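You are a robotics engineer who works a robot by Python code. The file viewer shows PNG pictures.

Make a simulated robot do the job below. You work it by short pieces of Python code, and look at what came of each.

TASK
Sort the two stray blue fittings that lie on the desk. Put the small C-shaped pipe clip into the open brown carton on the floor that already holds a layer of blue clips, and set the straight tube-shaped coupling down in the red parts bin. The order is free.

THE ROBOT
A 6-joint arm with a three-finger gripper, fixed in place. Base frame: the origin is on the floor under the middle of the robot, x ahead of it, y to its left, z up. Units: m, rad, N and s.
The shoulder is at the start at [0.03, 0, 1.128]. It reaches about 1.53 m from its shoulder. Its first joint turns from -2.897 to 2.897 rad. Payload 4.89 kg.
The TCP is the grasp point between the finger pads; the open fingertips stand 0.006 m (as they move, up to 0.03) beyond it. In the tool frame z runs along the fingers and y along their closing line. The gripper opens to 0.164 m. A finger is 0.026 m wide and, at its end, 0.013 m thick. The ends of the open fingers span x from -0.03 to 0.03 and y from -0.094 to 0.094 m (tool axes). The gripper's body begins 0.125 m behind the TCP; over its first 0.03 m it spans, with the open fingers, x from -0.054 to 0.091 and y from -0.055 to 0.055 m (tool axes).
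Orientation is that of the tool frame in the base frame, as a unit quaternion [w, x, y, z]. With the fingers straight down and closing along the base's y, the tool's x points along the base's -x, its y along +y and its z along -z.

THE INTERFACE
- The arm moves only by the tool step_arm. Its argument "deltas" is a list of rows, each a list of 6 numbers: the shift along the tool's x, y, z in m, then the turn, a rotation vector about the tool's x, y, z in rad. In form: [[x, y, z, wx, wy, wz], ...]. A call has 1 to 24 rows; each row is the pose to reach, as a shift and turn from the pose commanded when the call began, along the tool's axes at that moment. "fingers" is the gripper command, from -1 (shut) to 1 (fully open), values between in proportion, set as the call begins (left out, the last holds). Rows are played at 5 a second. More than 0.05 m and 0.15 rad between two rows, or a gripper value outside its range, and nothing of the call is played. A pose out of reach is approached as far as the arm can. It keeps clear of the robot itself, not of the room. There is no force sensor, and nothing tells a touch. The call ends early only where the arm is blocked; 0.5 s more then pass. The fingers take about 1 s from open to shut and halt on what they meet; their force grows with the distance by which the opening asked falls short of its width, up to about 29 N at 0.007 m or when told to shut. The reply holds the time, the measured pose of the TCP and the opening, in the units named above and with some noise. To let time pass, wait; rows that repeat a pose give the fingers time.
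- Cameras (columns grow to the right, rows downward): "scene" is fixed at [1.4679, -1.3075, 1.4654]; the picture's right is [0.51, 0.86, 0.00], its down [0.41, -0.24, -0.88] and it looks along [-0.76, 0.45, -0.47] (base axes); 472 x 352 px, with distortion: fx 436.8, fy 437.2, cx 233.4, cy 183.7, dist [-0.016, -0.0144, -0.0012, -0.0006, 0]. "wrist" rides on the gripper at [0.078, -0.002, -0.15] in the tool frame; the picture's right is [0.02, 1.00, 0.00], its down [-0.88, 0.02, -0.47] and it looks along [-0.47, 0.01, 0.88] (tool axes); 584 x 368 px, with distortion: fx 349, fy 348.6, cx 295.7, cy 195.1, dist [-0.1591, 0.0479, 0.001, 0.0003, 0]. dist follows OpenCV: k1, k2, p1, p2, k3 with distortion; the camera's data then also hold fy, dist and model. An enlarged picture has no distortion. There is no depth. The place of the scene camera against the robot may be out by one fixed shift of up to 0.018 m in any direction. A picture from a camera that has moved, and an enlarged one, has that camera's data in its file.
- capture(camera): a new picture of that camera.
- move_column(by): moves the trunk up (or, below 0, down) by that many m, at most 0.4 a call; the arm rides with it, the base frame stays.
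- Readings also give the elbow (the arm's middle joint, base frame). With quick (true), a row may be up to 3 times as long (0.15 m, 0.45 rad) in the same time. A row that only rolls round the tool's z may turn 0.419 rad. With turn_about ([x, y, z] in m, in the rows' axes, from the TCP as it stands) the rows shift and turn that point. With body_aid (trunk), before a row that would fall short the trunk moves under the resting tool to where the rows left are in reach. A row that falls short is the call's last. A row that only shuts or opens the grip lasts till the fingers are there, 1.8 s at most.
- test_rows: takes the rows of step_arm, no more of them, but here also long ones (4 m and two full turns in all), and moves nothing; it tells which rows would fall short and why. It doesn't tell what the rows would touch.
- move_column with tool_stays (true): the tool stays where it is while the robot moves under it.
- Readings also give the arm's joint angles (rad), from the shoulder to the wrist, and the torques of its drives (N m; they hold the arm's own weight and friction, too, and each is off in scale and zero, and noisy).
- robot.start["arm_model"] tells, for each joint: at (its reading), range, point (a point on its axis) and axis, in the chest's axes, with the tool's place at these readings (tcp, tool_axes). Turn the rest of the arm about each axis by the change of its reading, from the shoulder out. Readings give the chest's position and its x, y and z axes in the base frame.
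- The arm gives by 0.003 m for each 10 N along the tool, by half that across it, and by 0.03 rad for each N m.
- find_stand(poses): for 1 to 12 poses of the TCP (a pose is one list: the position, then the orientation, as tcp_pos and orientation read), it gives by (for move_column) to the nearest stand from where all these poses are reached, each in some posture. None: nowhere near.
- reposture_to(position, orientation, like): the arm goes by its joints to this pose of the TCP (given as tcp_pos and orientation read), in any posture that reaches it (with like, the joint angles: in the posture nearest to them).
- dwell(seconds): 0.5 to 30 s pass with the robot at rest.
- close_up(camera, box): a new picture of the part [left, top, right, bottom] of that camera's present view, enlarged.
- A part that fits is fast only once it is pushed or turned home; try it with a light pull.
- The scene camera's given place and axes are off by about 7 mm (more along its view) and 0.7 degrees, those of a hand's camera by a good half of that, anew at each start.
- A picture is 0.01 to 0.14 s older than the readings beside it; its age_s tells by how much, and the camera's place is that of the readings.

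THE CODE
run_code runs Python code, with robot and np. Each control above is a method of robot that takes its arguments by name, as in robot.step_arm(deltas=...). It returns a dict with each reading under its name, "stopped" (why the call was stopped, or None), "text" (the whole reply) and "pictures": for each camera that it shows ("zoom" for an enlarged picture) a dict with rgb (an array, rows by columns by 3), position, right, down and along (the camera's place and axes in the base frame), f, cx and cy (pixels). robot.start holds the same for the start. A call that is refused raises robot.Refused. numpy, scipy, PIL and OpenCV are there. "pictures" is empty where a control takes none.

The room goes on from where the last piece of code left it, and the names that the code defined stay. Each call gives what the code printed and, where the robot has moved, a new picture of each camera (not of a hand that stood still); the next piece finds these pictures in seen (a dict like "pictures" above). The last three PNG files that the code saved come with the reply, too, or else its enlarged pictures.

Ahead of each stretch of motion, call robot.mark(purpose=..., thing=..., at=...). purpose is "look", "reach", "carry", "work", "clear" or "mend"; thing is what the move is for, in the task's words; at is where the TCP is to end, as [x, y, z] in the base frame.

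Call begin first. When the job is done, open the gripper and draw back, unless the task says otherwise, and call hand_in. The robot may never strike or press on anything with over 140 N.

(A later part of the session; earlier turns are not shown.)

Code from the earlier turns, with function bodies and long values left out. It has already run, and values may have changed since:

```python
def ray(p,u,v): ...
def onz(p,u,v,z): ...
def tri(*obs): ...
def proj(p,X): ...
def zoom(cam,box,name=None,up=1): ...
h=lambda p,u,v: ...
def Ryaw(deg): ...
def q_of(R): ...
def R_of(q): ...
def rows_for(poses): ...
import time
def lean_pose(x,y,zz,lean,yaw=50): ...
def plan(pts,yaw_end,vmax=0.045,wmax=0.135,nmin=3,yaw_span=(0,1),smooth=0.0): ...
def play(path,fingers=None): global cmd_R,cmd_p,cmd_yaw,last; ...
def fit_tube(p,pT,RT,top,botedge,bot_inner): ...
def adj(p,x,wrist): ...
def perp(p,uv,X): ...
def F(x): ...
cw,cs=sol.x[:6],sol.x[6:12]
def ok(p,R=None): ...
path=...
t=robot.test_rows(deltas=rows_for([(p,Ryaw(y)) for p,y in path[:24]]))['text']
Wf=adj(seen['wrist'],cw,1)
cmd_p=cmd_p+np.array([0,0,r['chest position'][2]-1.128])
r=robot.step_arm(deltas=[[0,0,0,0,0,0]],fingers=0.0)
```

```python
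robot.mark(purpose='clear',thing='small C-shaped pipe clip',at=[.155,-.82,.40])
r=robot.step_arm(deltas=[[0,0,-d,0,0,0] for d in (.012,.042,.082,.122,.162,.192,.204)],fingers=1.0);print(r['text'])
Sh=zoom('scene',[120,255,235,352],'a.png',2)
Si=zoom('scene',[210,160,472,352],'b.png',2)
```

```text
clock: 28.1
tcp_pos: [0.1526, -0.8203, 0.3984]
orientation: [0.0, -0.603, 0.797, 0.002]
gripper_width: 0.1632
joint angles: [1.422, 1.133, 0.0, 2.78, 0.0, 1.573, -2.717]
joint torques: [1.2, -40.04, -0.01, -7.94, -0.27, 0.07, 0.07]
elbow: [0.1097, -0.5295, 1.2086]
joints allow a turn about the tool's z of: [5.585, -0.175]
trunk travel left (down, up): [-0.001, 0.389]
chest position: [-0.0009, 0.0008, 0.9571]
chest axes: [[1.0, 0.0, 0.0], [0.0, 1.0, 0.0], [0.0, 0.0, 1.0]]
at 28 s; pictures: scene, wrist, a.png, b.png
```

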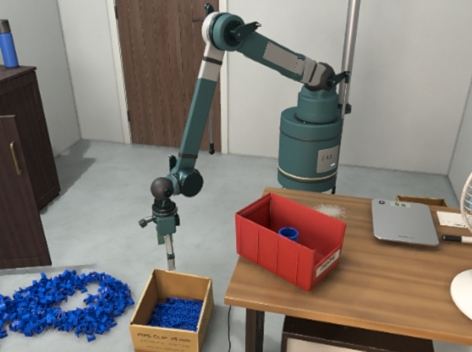

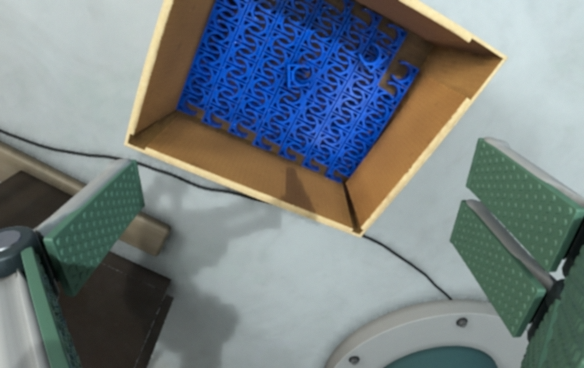

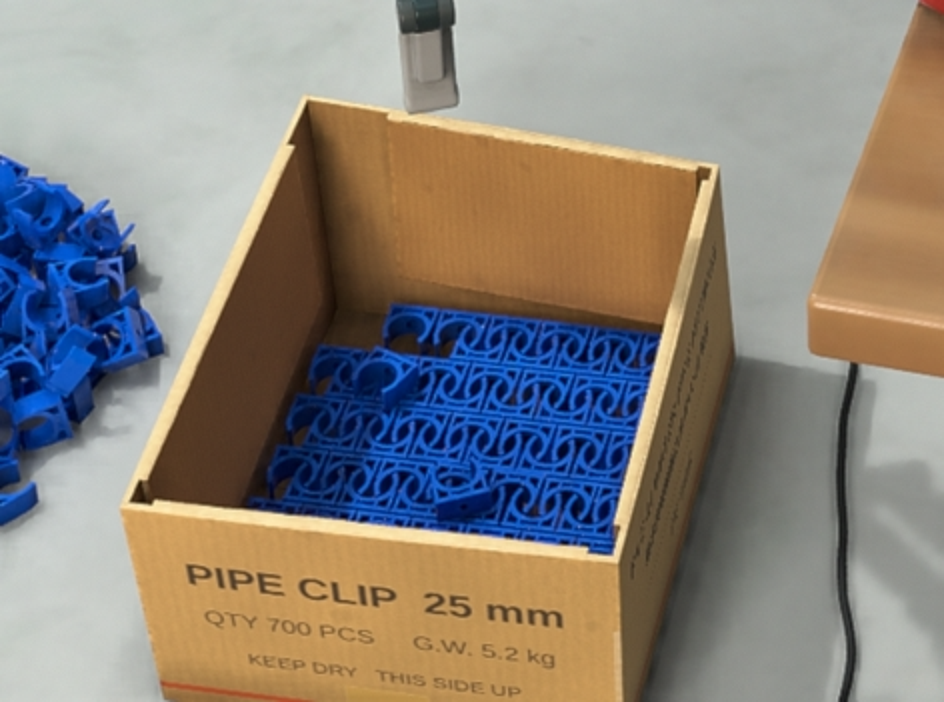

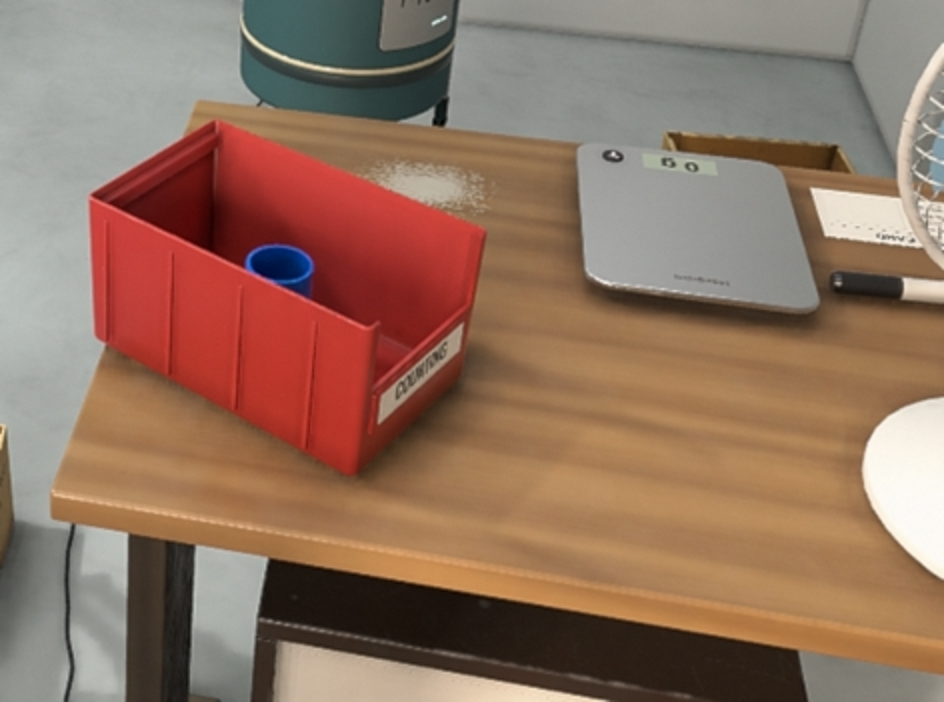

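Request:
hand_in()

```text
Handed in.
```

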